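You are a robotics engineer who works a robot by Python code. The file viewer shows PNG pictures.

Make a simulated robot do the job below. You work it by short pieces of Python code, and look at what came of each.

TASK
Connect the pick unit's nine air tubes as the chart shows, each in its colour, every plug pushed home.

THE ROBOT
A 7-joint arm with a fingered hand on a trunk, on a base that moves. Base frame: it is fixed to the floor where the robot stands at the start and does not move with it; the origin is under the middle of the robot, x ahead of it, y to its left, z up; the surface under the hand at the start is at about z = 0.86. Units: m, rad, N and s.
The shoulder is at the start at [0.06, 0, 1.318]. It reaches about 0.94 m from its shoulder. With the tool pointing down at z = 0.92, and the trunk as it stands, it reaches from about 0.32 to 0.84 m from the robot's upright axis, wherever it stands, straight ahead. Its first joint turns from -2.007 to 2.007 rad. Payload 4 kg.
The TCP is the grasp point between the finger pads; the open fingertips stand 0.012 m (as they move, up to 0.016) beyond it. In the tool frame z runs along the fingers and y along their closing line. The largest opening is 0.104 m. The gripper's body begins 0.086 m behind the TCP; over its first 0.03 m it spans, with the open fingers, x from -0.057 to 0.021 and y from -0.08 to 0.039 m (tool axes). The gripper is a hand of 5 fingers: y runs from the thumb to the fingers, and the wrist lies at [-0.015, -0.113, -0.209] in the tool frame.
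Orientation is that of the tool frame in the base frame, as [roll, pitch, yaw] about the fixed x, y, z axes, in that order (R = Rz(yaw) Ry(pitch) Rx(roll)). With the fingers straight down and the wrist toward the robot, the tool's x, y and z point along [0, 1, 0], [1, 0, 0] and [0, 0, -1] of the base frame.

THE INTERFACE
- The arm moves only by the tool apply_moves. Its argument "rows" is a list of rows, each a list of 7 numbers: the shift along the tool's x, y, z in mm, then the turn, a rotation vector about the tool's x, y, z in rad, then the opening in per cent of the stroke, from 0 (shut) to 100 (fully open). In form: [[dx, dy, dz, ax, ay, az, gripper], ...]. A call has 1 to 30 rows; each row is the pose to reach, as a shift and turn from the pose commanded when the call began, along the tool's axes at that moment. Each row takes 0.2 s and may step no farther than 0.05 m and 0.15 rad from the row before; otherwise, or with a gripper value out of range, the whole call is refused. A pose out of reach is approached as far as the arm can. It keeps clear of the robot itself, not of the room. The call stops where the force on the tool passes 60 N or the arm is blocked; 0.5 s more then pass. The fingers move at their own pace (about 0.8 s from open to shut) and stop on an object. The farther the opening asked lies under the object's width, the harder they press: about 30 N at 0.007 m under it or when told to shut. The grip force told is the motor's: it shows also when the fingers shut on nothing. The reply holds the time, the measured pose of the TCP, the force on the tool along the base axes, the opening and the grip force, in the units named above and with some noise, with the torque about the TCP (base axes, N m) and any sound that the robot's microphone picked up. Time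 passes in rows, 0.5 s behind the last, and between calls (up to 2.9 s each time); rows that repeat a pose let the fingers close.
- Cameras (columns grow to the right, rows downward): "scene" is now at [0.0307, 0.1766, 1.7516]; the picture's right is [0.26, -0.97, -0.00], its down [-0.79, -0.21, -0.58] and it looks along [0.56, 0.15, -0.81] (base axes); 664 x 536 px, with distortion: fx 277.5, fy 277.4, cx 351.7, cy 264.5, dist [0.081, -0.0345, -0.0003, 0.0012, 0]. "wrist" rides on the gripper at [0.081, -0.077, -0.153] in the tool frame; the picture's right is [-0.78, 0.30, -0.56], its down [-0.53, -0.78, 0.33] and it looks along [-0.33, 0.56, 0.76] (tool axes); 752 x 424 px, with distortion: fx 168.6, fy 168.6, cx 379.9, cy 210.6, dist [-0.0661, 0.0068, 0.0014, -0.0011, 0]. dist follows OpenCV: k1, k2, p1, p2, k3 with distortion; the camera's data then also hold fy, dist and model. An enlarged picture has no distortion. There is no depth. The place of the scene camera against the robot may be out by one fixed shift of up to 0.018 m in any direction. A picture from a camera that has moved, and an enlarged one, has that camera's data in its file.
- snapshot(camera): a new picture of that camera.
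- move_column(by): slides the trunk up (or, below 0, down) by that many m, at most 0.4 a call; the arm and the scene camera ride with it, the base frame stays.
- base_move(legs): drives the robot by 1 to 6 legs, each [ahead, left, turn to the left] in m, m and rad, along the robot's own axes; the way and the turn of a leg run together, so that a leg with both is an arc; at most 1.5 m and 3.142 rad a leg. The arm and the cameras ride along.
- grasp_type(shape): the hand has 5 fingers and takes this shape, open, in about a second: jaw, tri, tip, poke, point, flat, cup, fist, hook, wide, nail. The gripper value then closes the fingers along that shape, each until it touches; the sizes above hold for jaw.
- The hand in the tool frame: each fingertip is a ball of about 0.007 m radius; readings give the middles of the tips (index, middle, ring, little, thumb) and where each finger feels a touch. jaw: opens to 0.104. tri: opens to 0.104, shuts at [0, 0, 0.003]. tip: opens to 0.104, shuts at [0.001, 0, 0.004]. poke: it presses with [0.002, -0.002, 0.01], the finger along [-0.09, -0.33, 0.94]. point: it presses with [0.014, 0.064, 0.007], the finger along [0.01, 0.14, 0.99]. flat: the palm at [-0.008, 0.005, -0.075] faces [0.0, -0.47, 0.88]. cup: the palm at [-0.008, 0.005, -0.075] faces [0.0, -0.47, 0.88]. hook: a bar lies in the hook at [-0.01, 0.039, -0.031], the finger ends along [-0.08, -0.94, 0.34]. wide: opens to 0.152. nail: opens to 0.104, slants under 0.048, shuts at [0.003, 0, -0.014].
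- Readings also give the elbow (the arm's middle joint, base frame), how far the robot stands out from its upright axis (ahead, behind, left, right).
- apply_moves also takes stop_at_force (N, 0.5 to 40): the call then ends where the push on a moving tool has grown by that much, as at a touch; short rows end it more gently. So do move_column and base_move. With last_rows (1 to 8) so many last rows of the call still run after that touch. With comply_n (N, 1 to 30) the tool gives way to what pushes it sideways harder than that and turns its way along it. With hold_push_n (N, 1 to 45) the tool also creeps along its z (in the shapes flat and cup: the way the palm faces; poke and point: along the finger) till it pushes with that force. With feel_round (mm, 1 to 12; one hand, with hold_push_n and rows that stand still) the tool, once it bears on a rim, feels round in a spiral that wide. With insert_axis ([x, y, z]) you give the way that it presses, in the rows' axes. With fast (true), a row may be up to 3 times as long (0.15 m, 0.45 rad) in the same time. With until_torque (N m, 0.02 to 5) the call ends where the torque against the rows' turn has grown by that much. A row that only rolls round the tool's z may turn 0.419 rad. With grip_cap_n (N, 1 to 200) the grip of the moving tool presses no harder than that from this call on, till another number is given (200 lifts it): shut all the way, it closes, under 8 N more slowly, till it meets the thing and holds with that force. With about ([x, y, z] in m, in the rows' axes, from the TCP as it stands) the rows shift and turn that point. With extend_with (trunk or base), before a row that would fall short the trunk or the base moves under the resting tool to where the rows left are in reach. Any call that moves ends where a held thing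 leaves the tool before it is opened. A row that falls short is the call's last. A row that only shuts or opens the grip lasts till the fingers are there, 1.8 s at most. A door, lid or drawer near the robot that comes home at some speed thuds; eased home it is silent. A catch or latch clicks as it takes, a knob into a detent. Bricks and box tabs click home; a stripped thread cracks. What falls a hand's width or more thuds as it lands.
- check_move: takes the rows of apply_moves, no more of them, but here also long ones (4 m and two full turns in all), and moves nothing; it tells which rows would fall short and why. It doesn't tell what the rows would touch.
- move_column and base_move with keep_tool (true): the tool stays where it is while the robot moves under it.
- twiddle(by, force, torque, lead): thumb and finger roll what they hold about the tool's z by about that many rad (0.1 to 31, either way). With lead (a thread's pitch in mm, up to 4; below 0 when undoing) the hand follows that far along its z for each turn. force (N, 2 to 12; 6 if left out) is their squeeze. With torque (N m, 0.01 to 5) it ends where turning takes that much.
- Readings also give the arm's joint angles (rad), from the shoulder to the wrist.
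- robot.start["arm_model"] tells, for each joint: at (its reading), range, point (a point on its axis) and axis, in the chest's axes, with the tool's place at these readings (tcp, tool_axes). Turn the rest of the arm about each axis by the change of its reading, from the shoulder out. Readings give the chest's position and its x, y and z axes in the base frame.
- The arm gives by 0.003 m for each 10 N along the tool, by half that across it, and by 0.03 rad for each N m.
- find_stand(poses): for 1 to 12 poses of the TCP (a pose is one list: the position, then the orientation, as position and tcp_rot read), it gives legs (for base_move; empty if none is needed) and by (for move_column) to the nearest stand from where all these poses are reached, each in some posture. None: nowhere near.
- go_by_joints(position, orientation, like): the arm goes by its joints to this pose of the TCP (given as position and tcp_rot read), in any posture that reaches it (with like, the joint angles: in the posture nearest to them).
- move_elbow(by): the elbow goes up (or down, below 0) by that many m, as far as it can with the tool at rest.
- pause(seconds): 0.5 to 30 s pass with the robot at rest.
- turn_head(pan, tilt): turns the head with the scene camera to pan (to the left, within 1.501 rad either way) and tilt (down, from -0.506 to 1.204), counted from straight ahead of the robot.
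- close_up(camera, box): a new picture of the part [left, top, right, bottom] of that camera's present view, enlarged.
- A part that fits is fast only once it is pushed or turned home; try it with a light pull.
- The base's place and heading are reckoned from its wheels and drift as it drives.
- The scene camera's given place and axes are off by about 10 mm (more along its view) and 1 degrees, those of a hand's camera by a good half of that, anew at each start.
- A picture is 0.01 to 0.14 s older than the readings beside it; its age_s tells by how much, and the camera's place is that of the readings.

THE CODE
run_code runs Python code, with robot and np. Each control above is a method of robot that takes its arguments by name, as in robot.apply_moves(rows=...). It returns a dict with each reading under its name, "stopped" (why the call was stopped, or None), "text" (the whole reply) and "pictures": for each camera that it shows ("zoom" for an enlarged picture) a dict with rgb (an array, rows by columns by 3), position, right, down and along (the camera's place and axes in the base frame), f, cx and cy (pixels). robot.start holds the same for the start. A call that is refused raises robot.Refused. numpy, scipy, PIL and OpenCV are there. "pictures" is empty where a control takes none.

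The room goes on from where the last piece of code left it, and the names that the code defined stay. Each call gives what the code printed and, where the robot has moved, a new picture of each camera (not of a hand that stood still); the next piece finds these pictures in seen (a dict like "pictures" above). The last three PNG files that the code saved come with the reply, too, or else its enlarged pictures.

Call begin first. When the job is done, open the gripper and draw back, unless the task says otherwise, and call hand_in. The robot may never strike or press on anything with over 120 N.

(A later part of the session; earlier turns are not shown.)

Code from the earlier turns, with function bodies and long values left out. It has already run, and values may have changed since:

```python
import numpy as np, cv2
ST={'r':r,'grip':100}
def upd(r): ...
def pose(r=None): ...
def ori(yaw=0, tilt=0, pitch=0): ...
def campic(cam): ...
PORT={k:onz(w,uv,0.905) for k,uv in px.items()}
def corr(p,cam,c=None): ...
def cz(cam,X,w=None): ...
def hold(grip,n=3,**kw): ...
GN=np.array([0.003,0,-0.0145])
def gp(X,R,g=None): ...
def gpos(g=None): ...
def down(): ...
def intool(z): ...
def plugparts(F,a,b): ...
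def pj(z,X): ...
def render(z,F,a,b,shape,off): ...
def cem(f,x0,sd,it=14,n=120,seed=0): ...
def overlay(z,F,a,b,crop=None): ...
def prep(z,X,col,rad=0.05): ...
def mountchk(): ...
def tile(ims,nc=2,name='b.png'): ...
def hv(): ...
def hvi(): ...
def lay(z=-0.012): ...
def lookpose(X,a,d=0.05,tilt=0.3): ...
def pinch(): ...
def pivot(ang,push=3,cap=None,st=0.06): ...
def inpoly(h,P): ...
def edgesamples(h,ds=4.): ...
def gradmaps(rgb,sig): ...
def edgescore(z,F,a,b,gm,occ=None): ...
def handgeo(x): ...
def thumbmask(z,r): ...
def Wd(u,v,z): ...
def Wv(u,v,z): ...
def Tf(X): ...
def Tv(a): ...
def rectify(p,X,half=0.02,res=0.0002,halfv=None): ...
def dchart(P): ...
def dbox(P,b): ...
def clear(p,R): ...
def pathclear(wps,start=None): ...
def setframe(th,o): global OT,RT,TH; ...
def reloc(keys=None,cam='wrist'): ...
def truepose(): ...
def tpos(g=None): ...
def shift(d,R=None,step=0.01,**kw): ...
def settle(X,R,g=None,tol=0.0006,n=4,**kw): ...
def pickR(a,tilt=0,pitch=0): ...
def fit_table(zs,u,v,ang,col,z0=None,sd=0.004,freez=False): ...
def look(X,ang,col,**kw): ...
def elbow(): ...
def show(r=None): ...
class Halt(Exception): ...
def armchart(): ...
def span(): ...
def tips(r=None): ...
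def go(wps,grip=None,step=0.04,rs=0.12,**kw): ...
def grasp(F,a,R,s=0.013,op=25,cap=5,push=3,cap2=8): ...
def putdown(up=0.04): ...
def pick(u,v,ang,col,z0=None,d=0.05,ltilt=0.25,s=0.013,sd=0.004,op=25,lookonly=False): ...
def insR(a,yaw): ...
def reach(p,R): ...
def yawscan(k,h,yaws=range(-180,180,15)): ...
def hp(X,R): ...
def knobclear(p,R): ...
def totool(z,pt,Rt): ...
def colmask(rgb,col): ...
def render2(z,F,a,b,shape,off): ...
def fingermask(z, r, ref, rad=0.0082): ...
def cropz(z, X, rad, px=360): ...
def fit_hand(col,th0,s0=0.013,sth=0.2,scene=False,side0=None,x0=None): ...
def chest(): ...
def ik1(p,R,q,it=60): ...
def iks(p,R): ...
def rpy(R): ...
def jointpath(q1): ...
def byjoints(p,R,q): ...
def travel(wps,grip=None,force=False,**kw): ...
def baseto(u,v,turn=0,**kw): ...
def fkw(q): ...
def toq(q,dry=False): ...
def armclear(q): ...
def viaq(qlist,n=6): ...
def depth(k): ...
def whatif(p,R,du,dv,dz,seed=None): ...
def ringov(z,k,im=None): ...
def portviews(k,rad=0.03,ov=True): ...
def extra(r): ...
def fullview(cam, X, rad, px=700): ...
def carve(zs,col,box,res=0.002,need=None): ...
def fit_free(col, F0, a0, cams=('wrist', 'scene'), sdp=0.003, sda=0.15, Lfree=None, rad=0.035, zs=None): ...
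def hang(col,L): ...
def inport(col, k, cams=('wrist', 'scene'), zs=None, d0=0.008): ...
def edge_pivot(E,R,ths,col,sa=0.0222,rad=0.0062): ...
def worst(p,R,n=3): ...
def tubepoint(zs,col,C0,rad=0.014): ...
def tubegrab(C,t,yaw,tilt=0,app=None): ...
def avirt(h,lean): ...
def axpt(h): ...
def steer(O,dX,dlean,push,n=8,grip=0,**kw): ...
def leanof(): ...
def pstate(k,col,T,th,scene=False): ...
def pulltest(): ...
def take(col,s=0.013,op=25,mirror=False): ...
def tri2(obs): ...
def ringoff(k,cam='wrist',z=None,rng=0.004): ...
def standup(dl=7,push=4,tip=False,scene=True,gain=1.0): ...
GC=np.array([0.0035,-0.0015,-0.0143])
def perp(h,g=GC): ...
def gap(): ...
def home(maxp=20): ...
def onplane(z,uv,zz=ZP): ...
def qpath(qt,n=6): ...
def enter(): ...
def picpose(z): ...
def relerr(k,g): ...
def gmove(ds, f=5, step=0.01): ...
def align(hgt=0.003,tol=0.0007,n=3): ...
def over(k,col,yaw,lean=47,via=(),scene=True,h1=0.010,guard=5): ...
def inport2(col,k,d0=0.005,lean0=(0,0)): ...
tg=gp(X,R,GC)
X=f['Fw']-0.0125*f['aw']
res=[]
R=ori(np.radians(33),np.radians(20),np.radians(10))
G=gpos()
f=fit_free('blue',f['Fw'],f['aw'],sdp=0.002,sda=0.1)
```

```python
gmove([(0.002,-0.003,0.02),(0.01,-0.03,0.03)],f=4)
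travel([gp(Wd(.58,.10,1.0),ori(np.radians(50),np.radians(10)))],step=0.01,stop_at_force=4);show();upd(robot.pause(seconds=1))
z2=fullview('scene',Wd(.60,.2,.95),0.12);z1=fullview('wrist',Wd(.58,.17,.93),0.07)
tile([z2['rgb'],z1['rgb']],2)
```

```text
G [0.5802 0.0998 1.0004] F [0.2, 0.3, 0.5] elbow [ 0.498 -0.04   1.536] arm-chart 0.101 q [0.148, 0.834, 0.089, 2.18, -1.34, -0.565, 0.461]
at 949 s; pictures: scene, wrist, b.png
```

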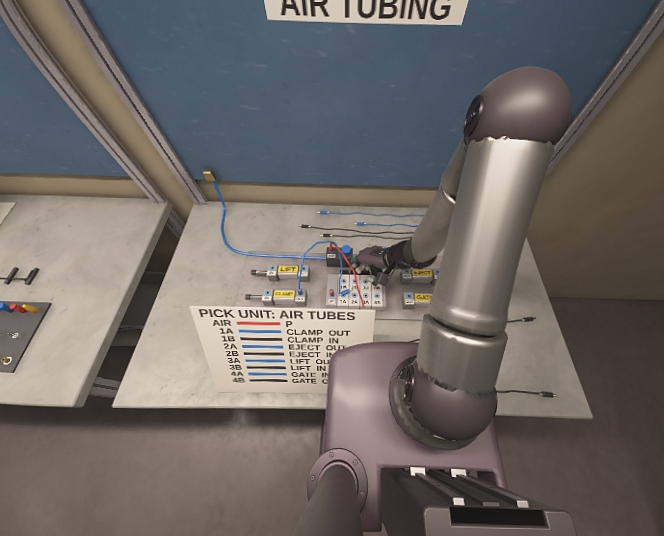

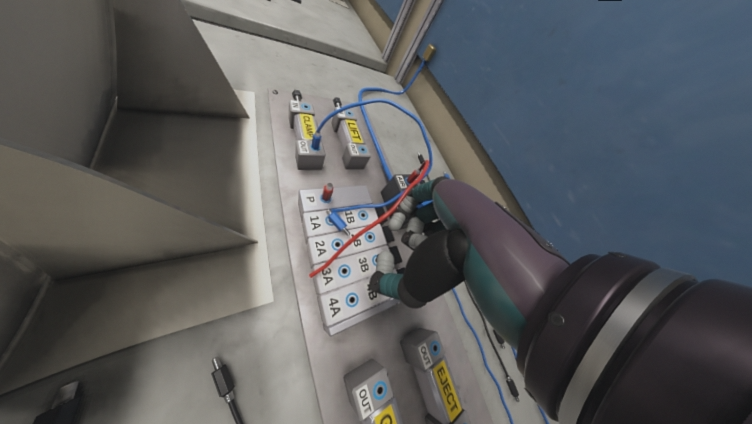

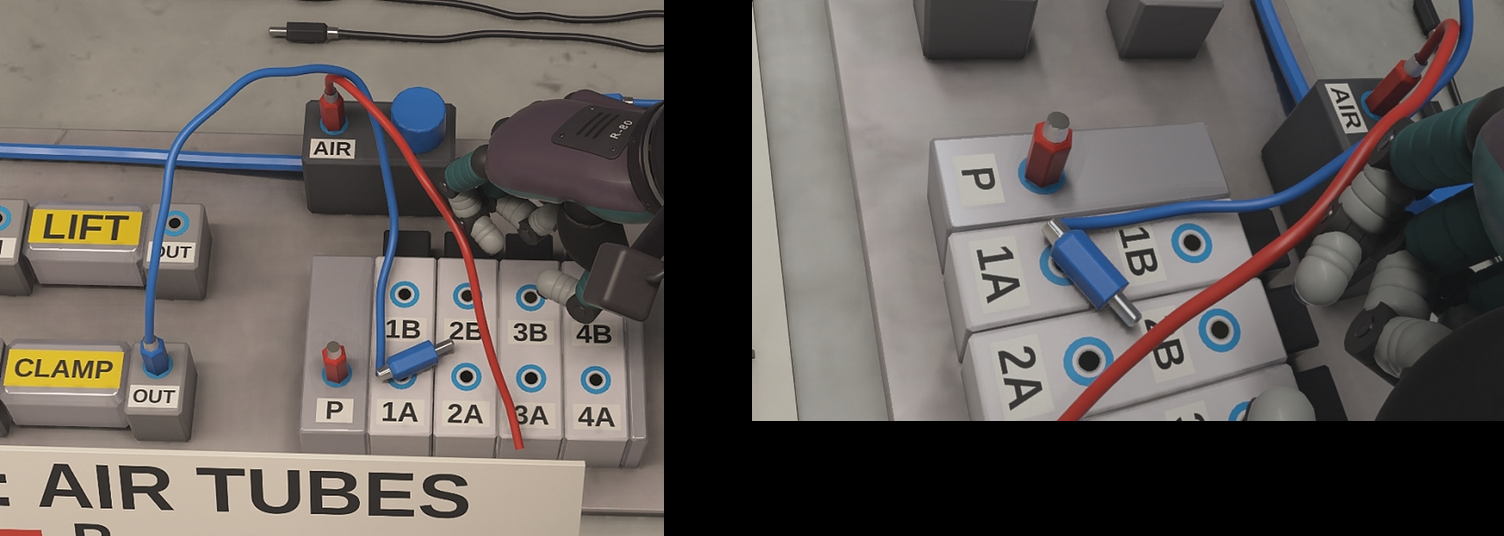

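```python
X=Wd(.53,.10,.97)
z1=fullview('wrist',X,0.05);z2=fullview('scene',X,0.06)
g=carve([z1,z2],'red',(.47,.62,.05,.15,.92,1.03),res=0.001)
for uu in np.arange(.47,.62,.008):
    m=g[(g[:,0]>=uu)&(g[:,0]<uu+.008)]
    if len(m): print(round(uu,3),m.mean(0).round(4),len(m),m.std(0).round(3))
tile([z1['rgb'],z2['rgb']],2)
```

```text
0.502 [0.5085 0.0952 0.9299] 113 [0.001 0.001 0.006]
0.51 [0.5137 0.0965 0.9287] 605 [0.002 0.001 0.006]
0.518 [0.5217 0.0987 0.93  ] 771 [0.002 0.001 0.007]
0.526 [0.5298 0.102  0.9332] 1054 [0.002 0.002 0.009]
0.534 [0.5376 0.1064 0.9393] 1437 [0.002 0.002 0.011]
0.542 [0.5455 0.1109 0.9479] 1560 [0.002 0.002 0.014]
0.55 [0.5535 0.1151 0.9585] 1559 [0.002 0.002 0.014]
0.558 [0.5614 0.1184 0.967 ] 1543 [0.002 0.002 0.013]
0.566 [0.5695 0.1212 0.9767] 1315 [0.002 0.001 0.013]
0.574 [0.5776 0.1237 0.9854] 1458 [0.002 0.001 0.013]
0.582 [0.5855 0.1262 0.9909] 1484 [0.002 0.002 0.011]
0.59 [0.5933 0.1291 0.9907] 1302 [0.002 0.002 0.009]
0.598 [0.6011 0.1319 0.9873] 839 [0.002 0.002 0.008]
0.606 [0.609  0.135  0.9821] 428 [0.002 0.001 0.005]
0.614 [0.6165 0.138  0.9761] 173 [0.002 0.001 0.004]
at 949 s; pictures: b.png
```

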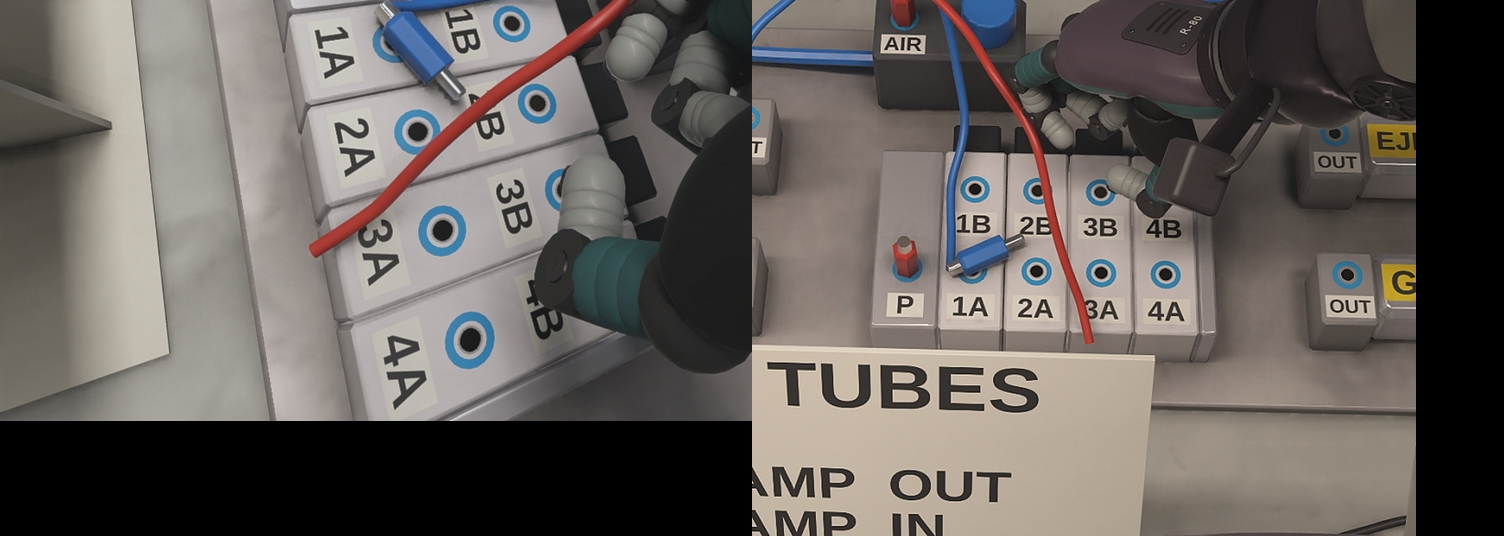

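```python
travel([gp(Wd(.57,.07,1.03),ori(np.radians(75),0)),gp(Wd(.54,.06,1.01),ori(np.radians(108),0.1))],step=0.01,stop_at_force=4);show();upd(robot.pause(seconds=1))
X=Wd(.53,.10,.935)
z3=fullview('wrist',X,0.05);z2=fullview('scene',X,0.06)
g=carve([z3,z2],'red',(.47,.62,.05,.15,.91,1.03),res=0.001)
for uu in np.arange(.47,.59,.006):
    m=g[(g[:,0]>=uu)&(g[:,0]<uu+.006)]
    if len(m): print(round(uu,3),m.mean(0).round(4),len(m),m.std(0).round(3))
tile([z3['rgb'],z2['rgb']],2)
```

```text
G [0.541  0.0589 1.0102] F [0.9, -0.9, 0.0] elbow [ 0.502 -0.004  1.535] arm-chart 0.163 q [0.009, 0.838, -0.099, 1.986, -2.3, -0.895, 0.469] 
0.518 [0.523  0.0706 0.9224] 15 [0.    0.001 0.002]
0.524 [0.5268 0.072  0.9199] 386 [0.002 0.002 0.004]
0.53 [0.5325 0.0747 0.923 ] 443 [0.002 0.002 0.005]
0.536 [0.5385 0.0779 0.9269] 448 [0.002 0.002 0.005]
0.542 [0.5447 0.0818 0.9333] 523 [0.002 0.002 0.006]
0.548 [0.5502 0.0867 0.9406] 536 [0.002 0.002 0.006]
0.554 [0.5543 0.0898 0.9406] 46 [0.001 0.001 0.003]
at 954 s; pictures: scene, wrist, b.png
```

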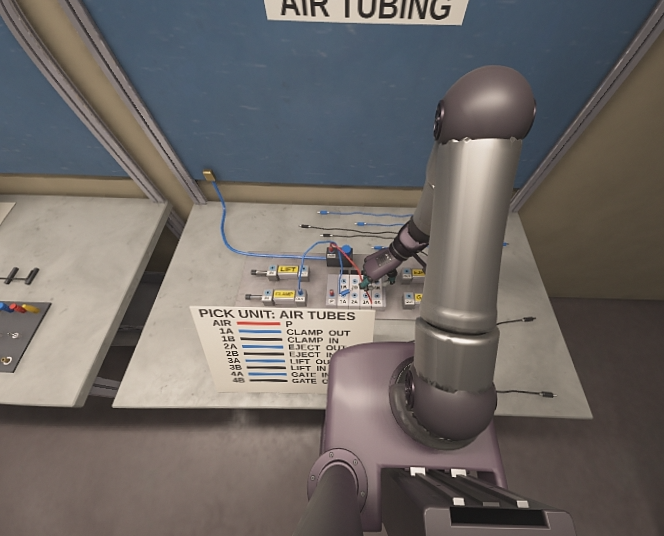

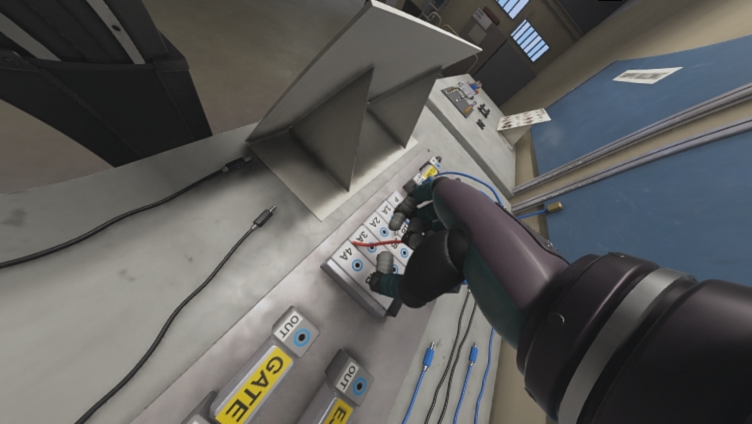

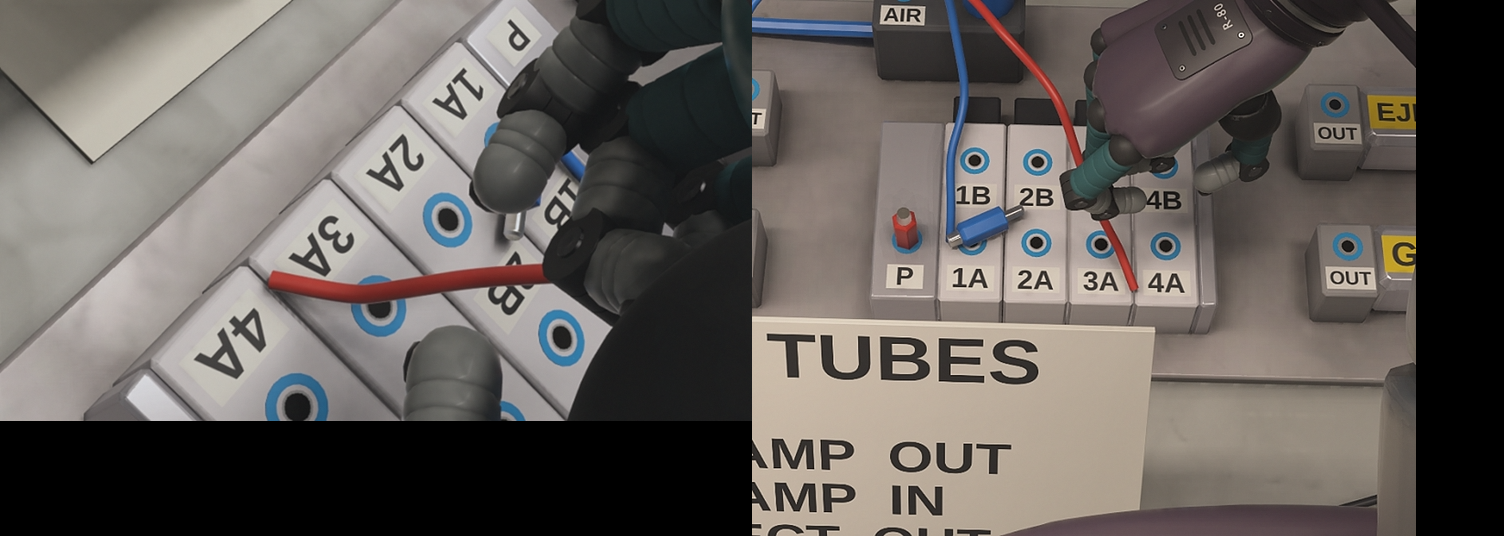

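```python
R=ori(np.radians(117),-0.2);C=Wd(.541,.0795,.929);g_=GN+[0,-0.002,0]
print(clear(*gp(C,R,g_)))
travel([gp(C+Wv(-.012,-.007,.035),R,g_),gp(C+Wv(-.008,-.005,.014),R,g_)],grip=25,step=0.01,stop_at_force=4);upd(robot.pause(seconds=0.5))
z3=fullview('wrist',C,0.04);z2=fullview('scene',C,0.05)
g=carve([z3,z2],'red',(.49,.58,.04,.12,.912,.97),res=0.001)
for uu in np.arange(.49,.58,.006):
    m=g[(g[:,0]>=uu)&(g[:,0]<uu+.006)]
    if len(m): print(round(uu,3),m.mean(0).round(4),len(m),m.std(0).round(3))
show();tile([z3['rgb'],z2['rgb']],2)
```

```text
{'chart': 0.1, 'wall': 0.342, 'table': 0.063, 'unit': 0.005, 'plugs': 0.065}
0.52 [0.5244 0.0708 0.9192] 79 [0.001 0.001 0.003]
0.526 [0.5288 0.07   0.9268] 408 [0.002 0.006 0.017]
0.532 [0.5348 0.067  0.9468] 1400 [0.002 0.005 0.014]
0.538 [0.5407 0.0763 0.9377] 1407 [0.002 0.005 0.015]
0.544 [0.5466 0.0841 0.9336] 1624 [0.002 0.005 0.014]
0.55 [0.5524 0.0915 0.9312] 1590 [0.002 0.004 0.011]
0.556 [0.5582 0.0981 0.9309] 1063 [0.002 0.003 0.008]
0.562 [0.5638 0.1042 0.9319] 454 [0.002 0.002 0.005]
0.568 [0.5682 0.1073 0.9317] 11 [0.    0.001 0.002]
G [0.5325 0.0764 0.942 ] F [0.0, 0.0, -0.5] elbow [ 0.534 -0.066  1.485] arm-chart 0.107 q [0.218, 1.021, 0.122, 2.053, -2.082, -0.609, -0.145]
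at 959 s; pictures: scene, wrist, b.png
```

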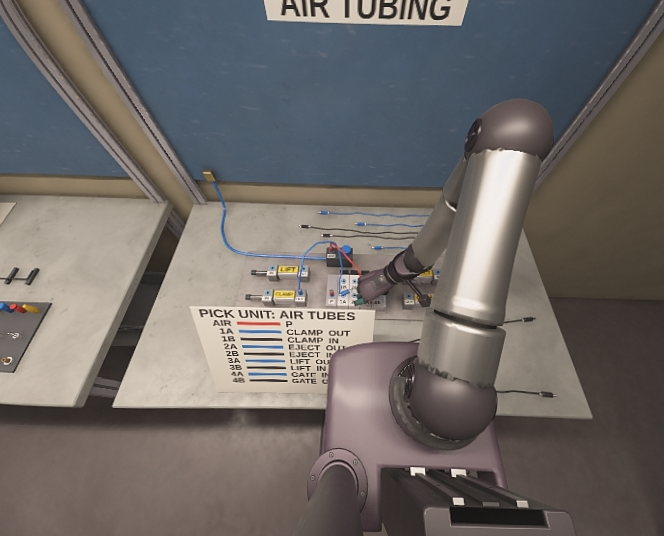

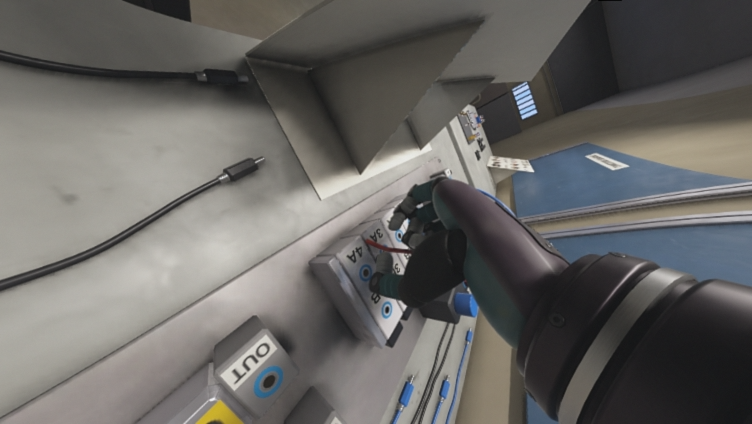

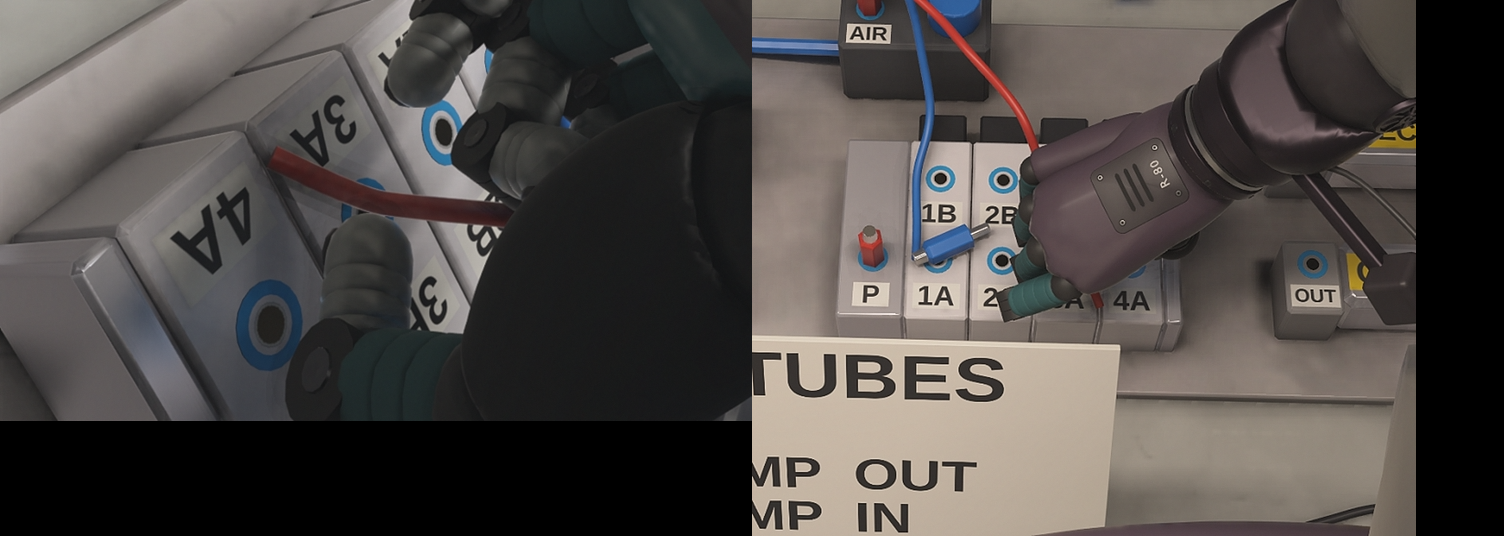

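```python
C=Wd(.540,.079,.9272)
settle(C,R,g=g_,stop_at_force=3,tol=0.0008,n=3)
r=hold(0,4,grip_cap_n=10);r=hold(0,2);print(gap());i1=hvi()
gmove([(0,0,0.03)],f=4);print(gap())
tile([i1,hvi()],2);show()
```

```text
14.8145199044721
14.8145199044721
G [0.5395 0.0808 0.9594] F [0.4, -0.3, -0.1] elbow [ 0.526 -0.052  1.501] arm-chart 0.114 q [0.178, 0.967, 0.099, 2.053, -2.105, -0.653, -0.084]
at 965 s; pictures: scene, wrist, b.png
```

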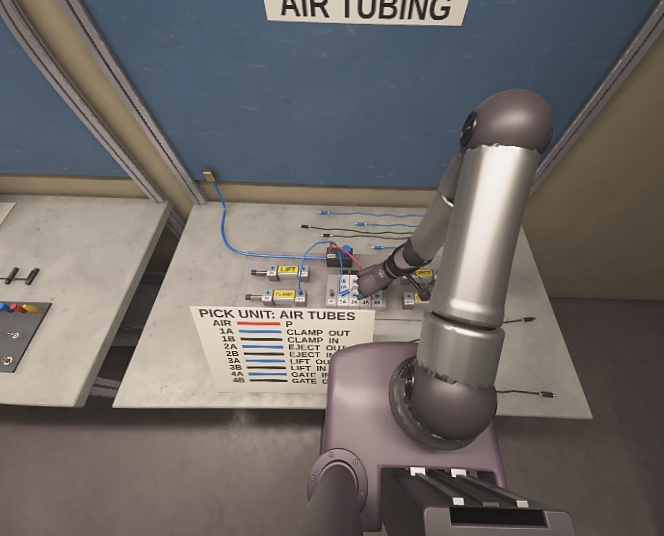

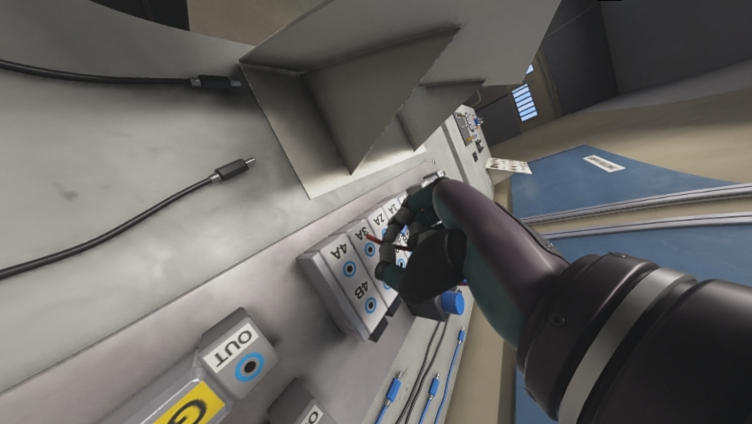

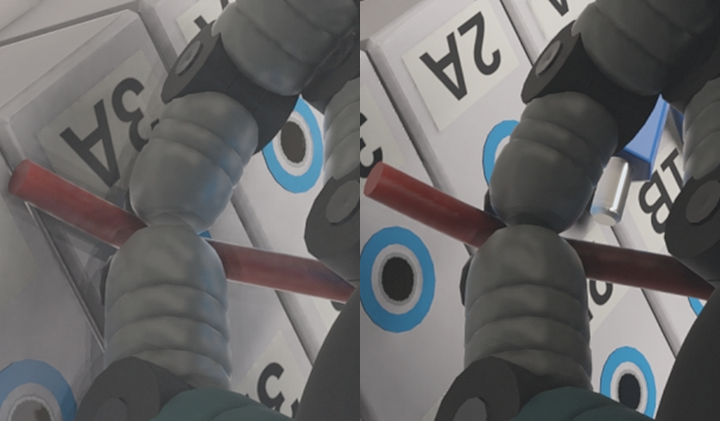

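```python
zr=hv();zt=intool(zr)
m=colmask(zr['rgb'],'red')>0
f_=zr['rgb'].astype(float);m=(f_[...,0]>1.35*f_[...,1])&(f_[...,0]>40);ys,xs=np.nonzero(m[100:300,190:330]);ys+=100;xs+=190
i=np.argsort(xs)[:60];uv=(xs[i].mean()+8,ys[i].mean()+2);print(uv)
Rc=np.array([zt['right'],zt['down'],zt['along']]);d=Rc.T@np.array([(uv[0]-zt['cx'])/zt['f'],(uv[1]-zt['cy'])/zt['f'],1]);o=zt['position']
pc=pinch();END=o+d*(pc[1]-o[1])/d[1];print(END,pc,END-pc)
COL=PORT['P']+[0,0,0.032]
for y in (100,120,135,150):
    for tl in (-0.2,-0.5,-0.8,-1.0):
        R=ori(np.radians(y),tl);p,_=gp(COL,R,END);q,e=ik1(p,R,ST['r']['joint angles']);print(y,tl,clear(p,R),q.round(2),round(e,3),armclear(q)[1])
```

```text
(np.float64(204.38333333333333), np.float64(189.61666666666667))
[ 0.021  -0.0033  0.0004] [ 0.0027 -0.0032 -0.0136] [ 0.0183 -0.      0.014 ]
100 -0.2 {'chart': 0.009, 'wall': 0.351, 'table': 0.099, 'unit': 0.042, 'plugs': 0.015} [-0.24  0.95  0.03  2.05 -1.41 -0.61 -0.1 ] 0.0 0.077
100 -0.5 {'chart': -0.005, 'wall': 0.381, 'table': 0.103, 'unit': 0.046, 'plugs': 0.015} [-0.25  0.98  0.04  2.22 -0.84 -0.8  -0.82] 0.0 0.015
100 -0.8 {'chart': -0.042, 'wall': 0.404, 'table': 0.104, 'unit': 0.047, 'plugs': 0.015} [-0.29  1.12  0.03  2.31 -0.58 -1.2  -1.25] 0.0 -0.047
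100 -1.0 {'chart': -0.047, 'wall': 0.41, 'table': 0.088, 'unit': 0.047, 'plugs': 0.015} [-0.31  1.26  0.03  2.32 -0.51 -1.49 -1.46] 0.0 -0.051
120 -0.2 {'chart': 0.044, 'wall': 0.315, 'table': 0.099, 'unit': 0.042, 'plugs': 0.015} [-0.25  0.97  0.03  1.93 -1.88 -0.69  0.06] 0.0 0.112
120 -0.5 {'chart': 0.031, 'wall': 0.369, 'table': 0.103, 'unit': 0.046, 'plugs': 0.015} [-0.18  0.98  0.04  2.1  -1.38 -0.75 -0.66] 0.0 0.057
120 -0.8 {'chart': 0.014, 'wall': 0.391, 'table': 0.104, 'unit': 0.047, 'plugs': 0.015} [-0.12  1.08  0.04  2.2  -1.1  -1.01 -1.22] 0.0 0.01
120 -1.0 {'chart': 0.007, 'wall': 0.396, 'table': 0.088, 'unit': 0.047, 'plugs': 0.015} [-0.07  1.2   0.04  2.22 -1.06 -1.22 -1.49] 0.0 0.003
135 -0.2 {'chart': 0.075, 'wall': 0.291, 'table': 0.099, 'unit': 0.042, 'plugs': 0.015} [-0.28  0.99  0.02  1.84 -2.14 -0.78  0.12] 0.0 0.135
135 -0.5 {'chart': 0.066, 'wall': 0.335, 'table': 0.103, 'unit': 0.046, 'plugs': 0.015} [-0.17  0.99  0.04  2.   -1.75 -0.78 -0.52] 0.0 0.089
135 -0.8 {'chart': 0.057, 'wall': 0.375, 'table': 0.104, 'unit': 0.047, 'plugs': 0.015} [-0.07  1.07  0.04  2.09 -1.49 -0.95 -1.07] 0.0 0.052
135 -1.0 {'chart': 0.05, 'wall': 0.387, 'table': 0.088, 'unit': 0.039, 'plugs': 0.015} [ 0.01  1.17  0.04  2.1  -1.44 -1.1  -1.35] 0.0 0.046
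150 -0.2 {'chart': 0.103, 'wall': 0.272, 'table': 0.099, 'unit': 0.042, 'plugs': 0.015} [-0.32  1.02  0.02  1.75 -2.35 -0.88  0.12] 0.0 0.151
150 -0.5 {'chart': 0.095, 'wall': 0.303, 'table': 0.103, 'unit': 0.046, 'plugs': 0.015} [-0.19  1.01  0.03  1.89 -2.06 -0.86 -0.42] 0.0 0.12
150 -0.8 {'chart': 0.09, 'wall': 0.331, 'table': 0.104, 'unit': 0.047, 'plugs': 0.015} [-0.07  1.08  0.04  1.96 -1.84 -0.97 -0.91] 0.0 0.093
150 -1.0 {'chart': 0.085, 'wall': 0.347, 'table': 0.088, 'unit': 0.035, 'plugs': 0.015} [ 0.01  1.16  0.04  1.97 -1.78 -1.09 -1.18] 0.0 0.088
at 965 s; pictures: 2083_zoom.png
```

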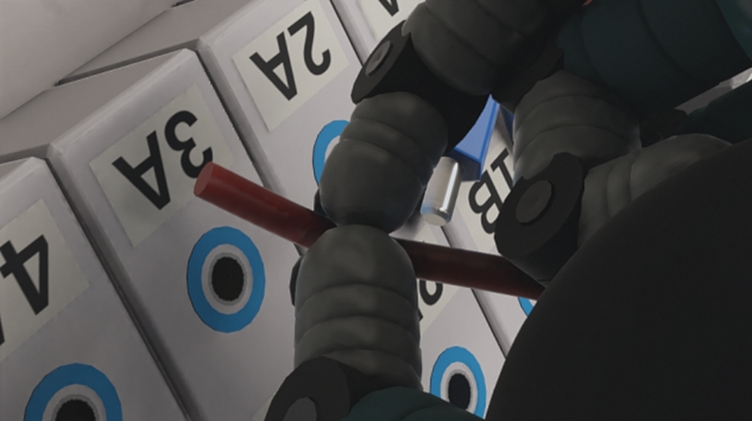

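```python
END=np.array([0.0235,-0.006,-0.005])
R=ori(np.radians(135),-0.75)
travel([gp(Wd(.545,.10,.985),ori(np.radians(130),-0.4),END),gp(Wd(.551,.16,.975),R,END),gp(COL+[0,0,0.015],R,END)],step=0.01,stop_at_force=4);show();print(gap());upd(robot.pause(seconds=0.5))
X=COL+[0,0,0.005]
z3=fullview('wrist',X,0.025);z2=fullview('scene',X,0.04)
tile([z3['rgb'],z2['rgb']],2)
```

```text
G [0.5517 0.207  0.984 ] F [0.0, 0.0, 0.8] elbow [0.537 0.018 1.489] arm-chart 0.057 q [-0.065, 1.002, 0.08, 2.107, -1.532, -0.876, -0.963] 
15.253851972534676
at 975 s; pictures: scene, wrist, b.png
```

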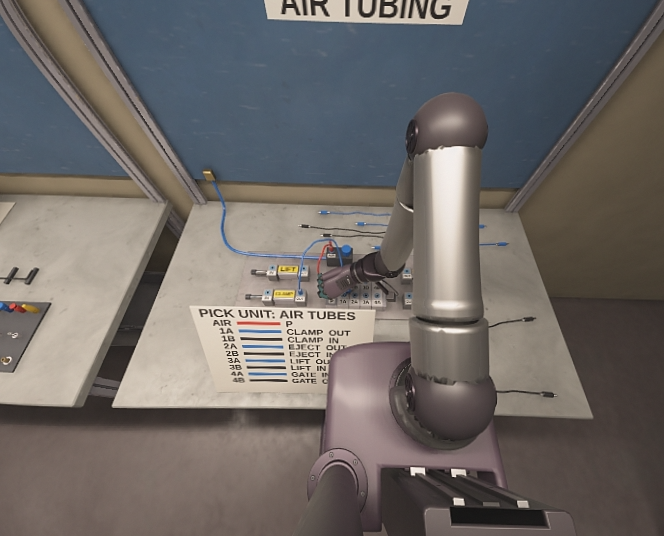

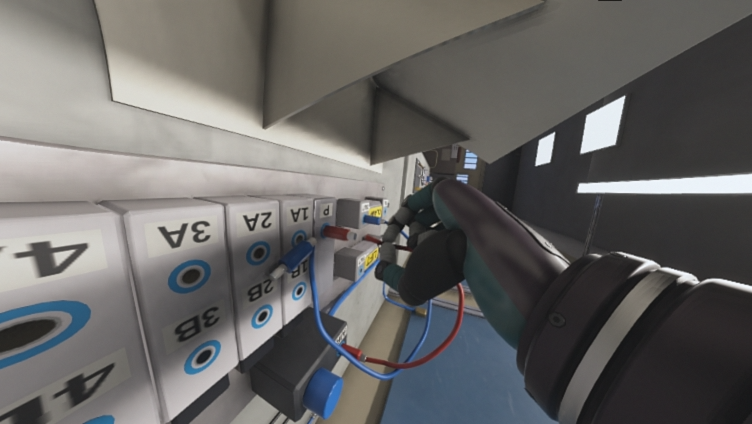

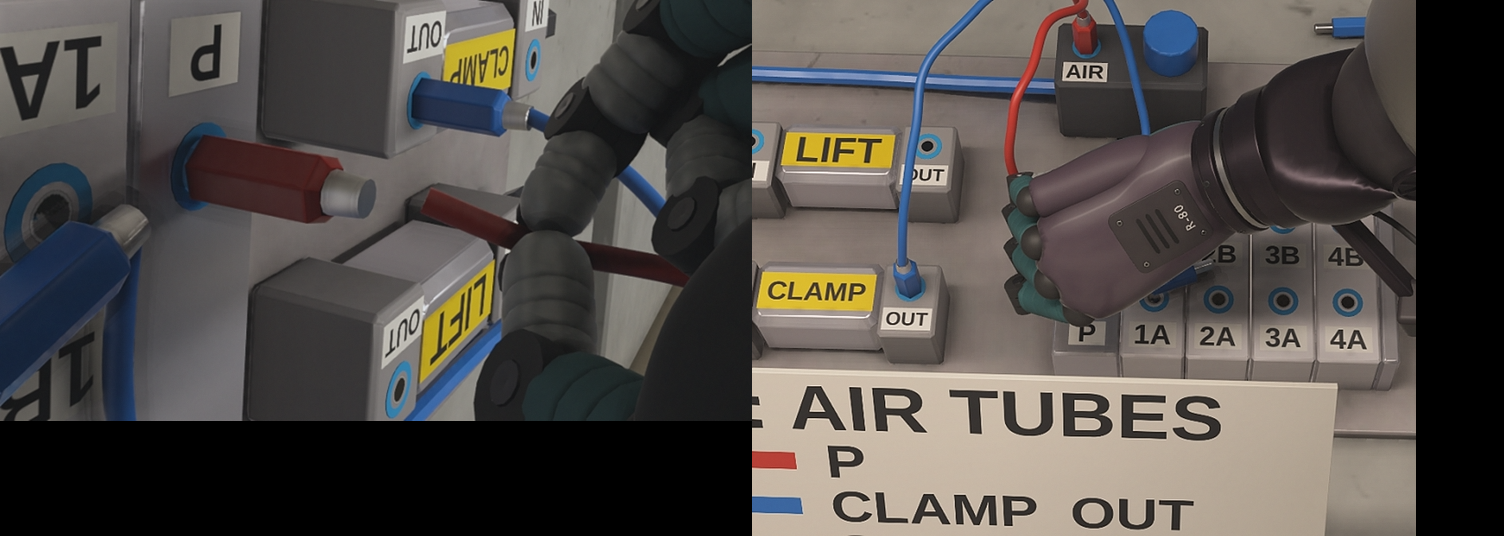

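```python
def cview():
    z=cropz(cz('wrist',COL),COL,0.018);m=z['rgb'].mean();return (255*(z['rgb']/255.)**min(1,np.log(0.42)/np.log(m/255))).astype(np.uint8)
ims=[]
for d in ((-0.001,0,-0.010),(0,0,-0.005),(0,0,-0.004)):
    r=shift(Wv(*d),step=0.002,stop_at_force=4);print(extra(r),Tv(r['force']).round(1),r['stopped']);ims.append(cview())
tile(ims,4)
```

```text
[] [-0.6 -0.1  0.4] None
[] [ 0.3 -0.8 -0.3] None
[] [-0.2 -0.5  0.7] None
at 979 s; pictures: scene, wrist, b.png
```

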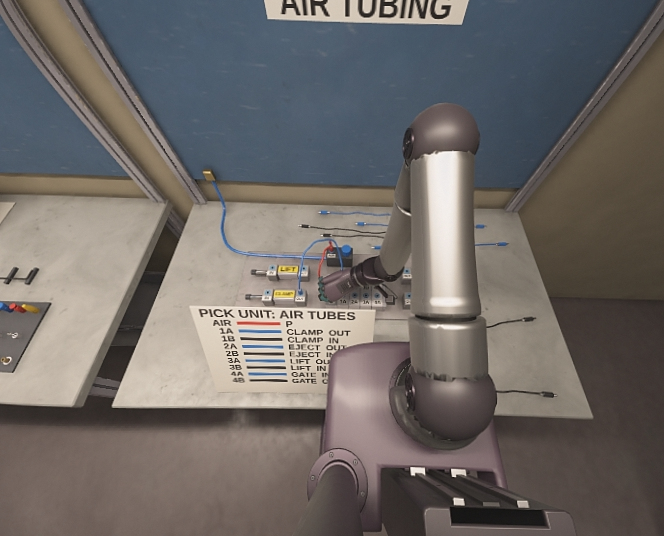

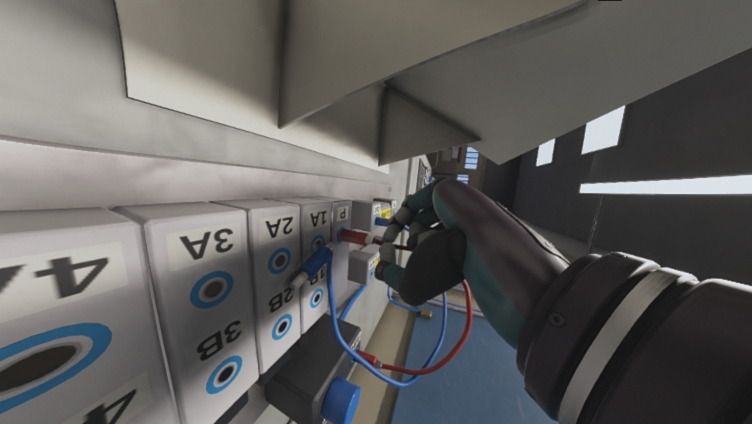

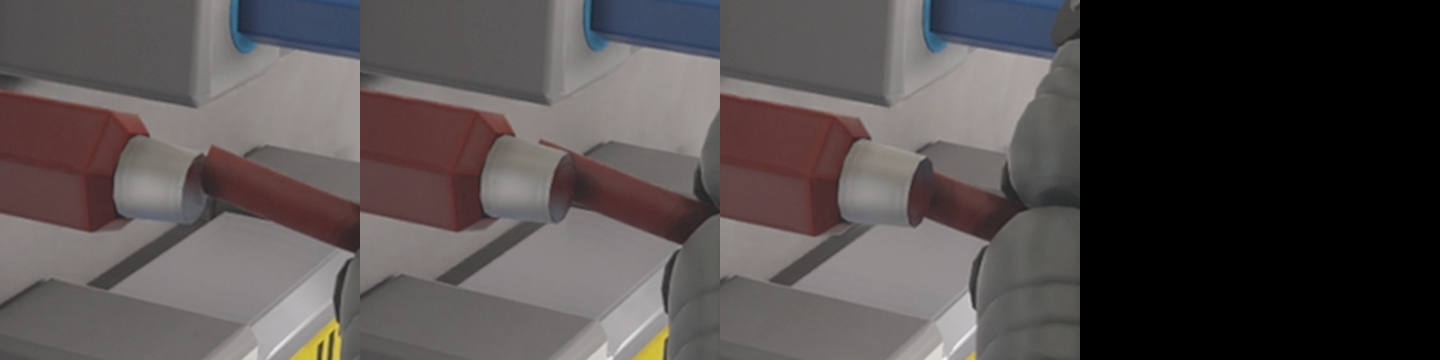

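```python
cam=np.array(corr(campic('wrist'),'wrist')['position']);dc=cam-COL;dc[2]=0;dc/=np.linalg.norm(dc);print(Tv(dc))
shift(Wv(0.001,0,0.003),step=0.002,stop_at_force=4)
ims=[]
for i in range(4):
    r=shift(dc*0.0025,step=0.002,stop_at_force=4);print(extra(r),Tv(r['force']).round(1),r['stopped']);ims.append(cview())
tile(ims,4)
```

```text
[-0.333  -0.9429  0.    ]
[] [-0.4 -0.1 -0.2] None
[] [-0.4 -0.   0.3] None
[] [-0.2  0.   0. ] None
[] [ 0.5 -0.3  0.2] None
at 983 s; pictures: scene, wrist, b.png
```

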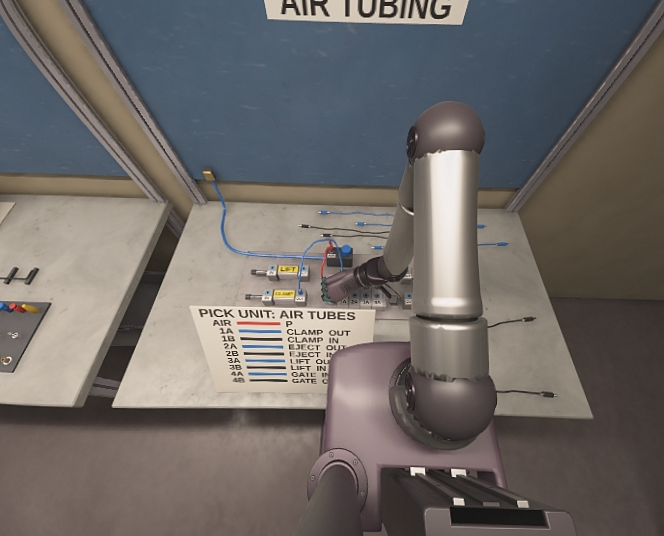

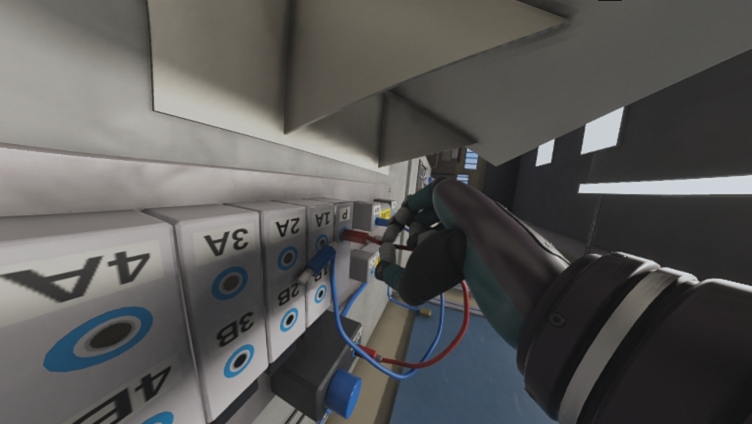

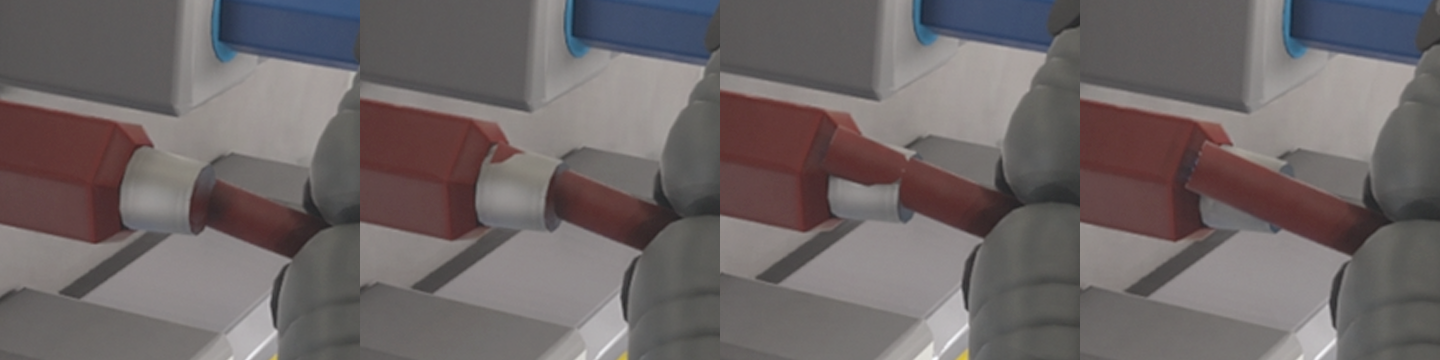

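```python
ims=[]
r=shift(-dc*0.0055+Wv(0.001,0,0),step=0.002,stop_at_force=4);ims.append(cview())
r=shift(Wv(0,0,-0.006),step=0.001,stop_at_force=8);print(extra(r),Tv(r['force']).round(1),r['stopped']);ims.append(cview())
r=upd(robot.pause(seconds=2));print(extra(r),Tv(r['force']).round(1))
r=shift(Wv(0,0,0.016),step=0.002,stop_at_force=3);print(extra(r),Tv(r['force']).round(1),r['stopped']);ims.append(cview())
tile(ims,4)
```

```text
[] [ 0.1 -0.1  0.4] None
[] [ 0.   0.2 -0.6]
[] [-1.4 -1.3 -2.5] stopped in row 9: the force on the tool changed by as much as was asked; the commanded pose now lies on the row's line, as far along as the tool got
at 991 s; pictures: scene, wrist, b.png
```

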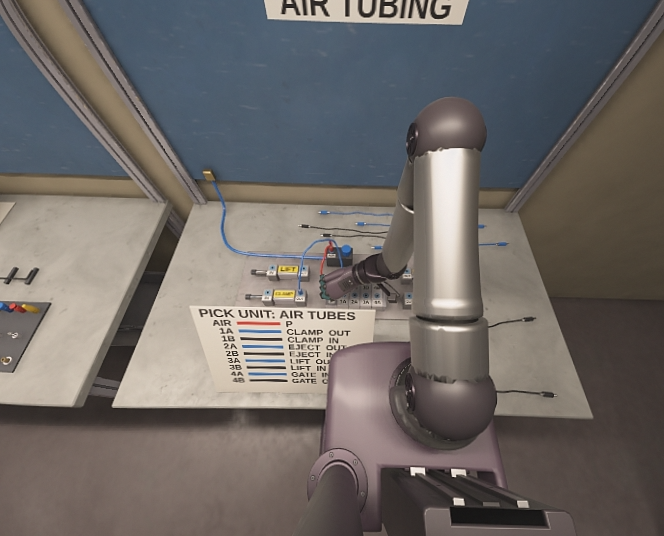

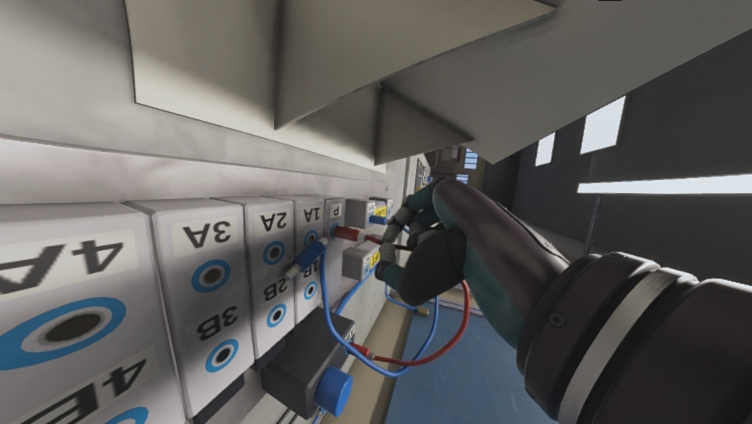

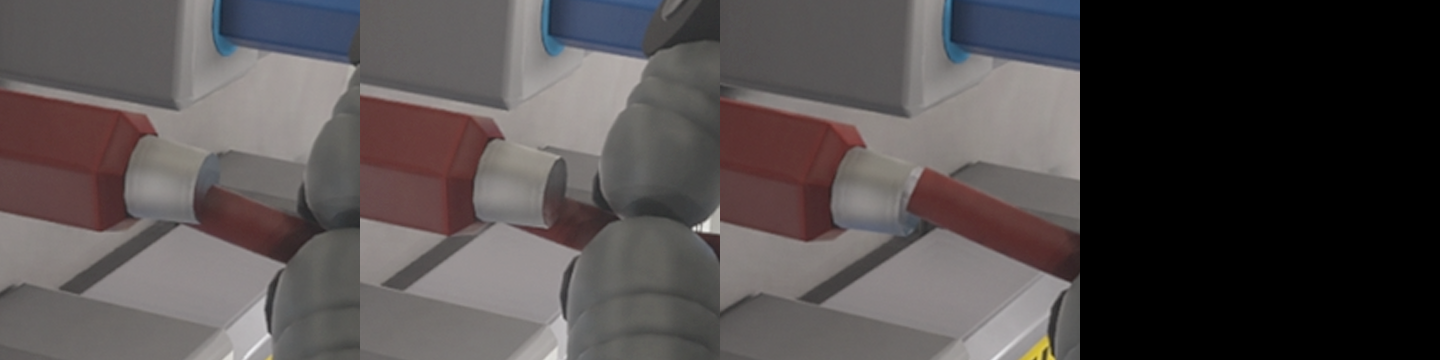

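```python
r=upd(robot.pause(seconds=1));print(Tv(r['force']).round(1),r.get('mean force'));ims=[cview()]
for i in range(3):
    r=shift(Wv(0,0,0.002),step=0.001,stop_at_force=4);r2=upd(robot.pause(seconds=0.6));print(extra(r),Tv(r['force']).round(1),Tv(r2['force']).round(1),r['stopped']);ims.append(cview())
    if r2['force'][2]<-3: break
tile(ims,4)
```

```text
[ 0.6 -0.4 -2.4] [-0.57, -0.99, -2.67]
[] [-0.8 -1.1 -3.8] [-1.4 -1.8 -4.5] None
at 993 s; pictures: scene, wrist, b.png
```

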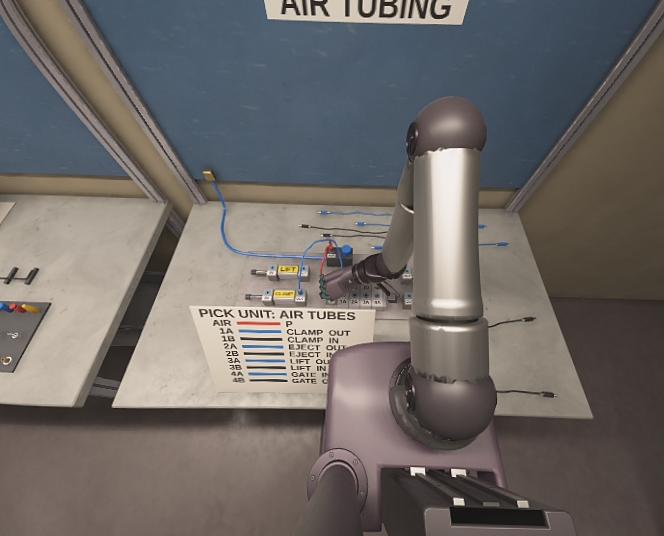

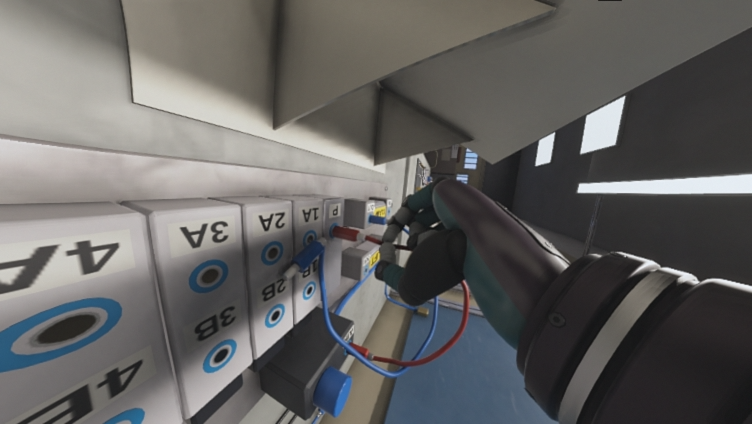

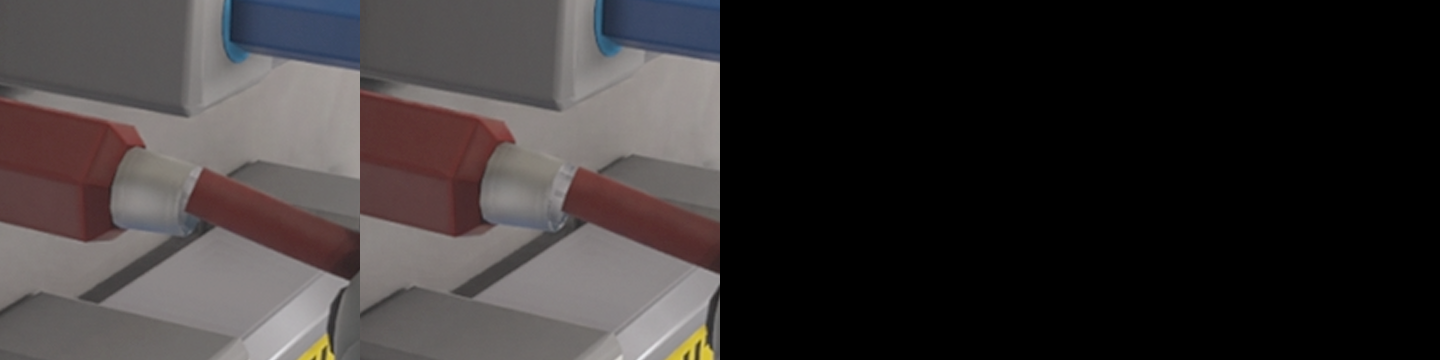

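```python
r=shift(Wv(0,0,-0.004),step=0.002);print(Tv(r['force']).round(1));ims=[cview()]
hold(25,3);upd(robot.pause(seconds=1));ims.append(cview())
p,R=pose()
r=go([(p-R[:,2]*0.025,R)],step=0.005,stop_at_force=3);print(r['stopped']);upd(robot.pause(seconds=1));ims.append(cview())
tile(ims,4);show()
```

```text
[-0.3  0.3  0.5]
None
G [0.5398 0.1908 0.9926] F [-0.7, 0.8, 0.4] elbow [0.531 0.008 1.498] arm-chart 0.053 q [-0.035, 0.972, 0.058, 2.162, -1.552, -0.897, -0.995]
at 1000 s; pictures: scene, wrist, b.png
```

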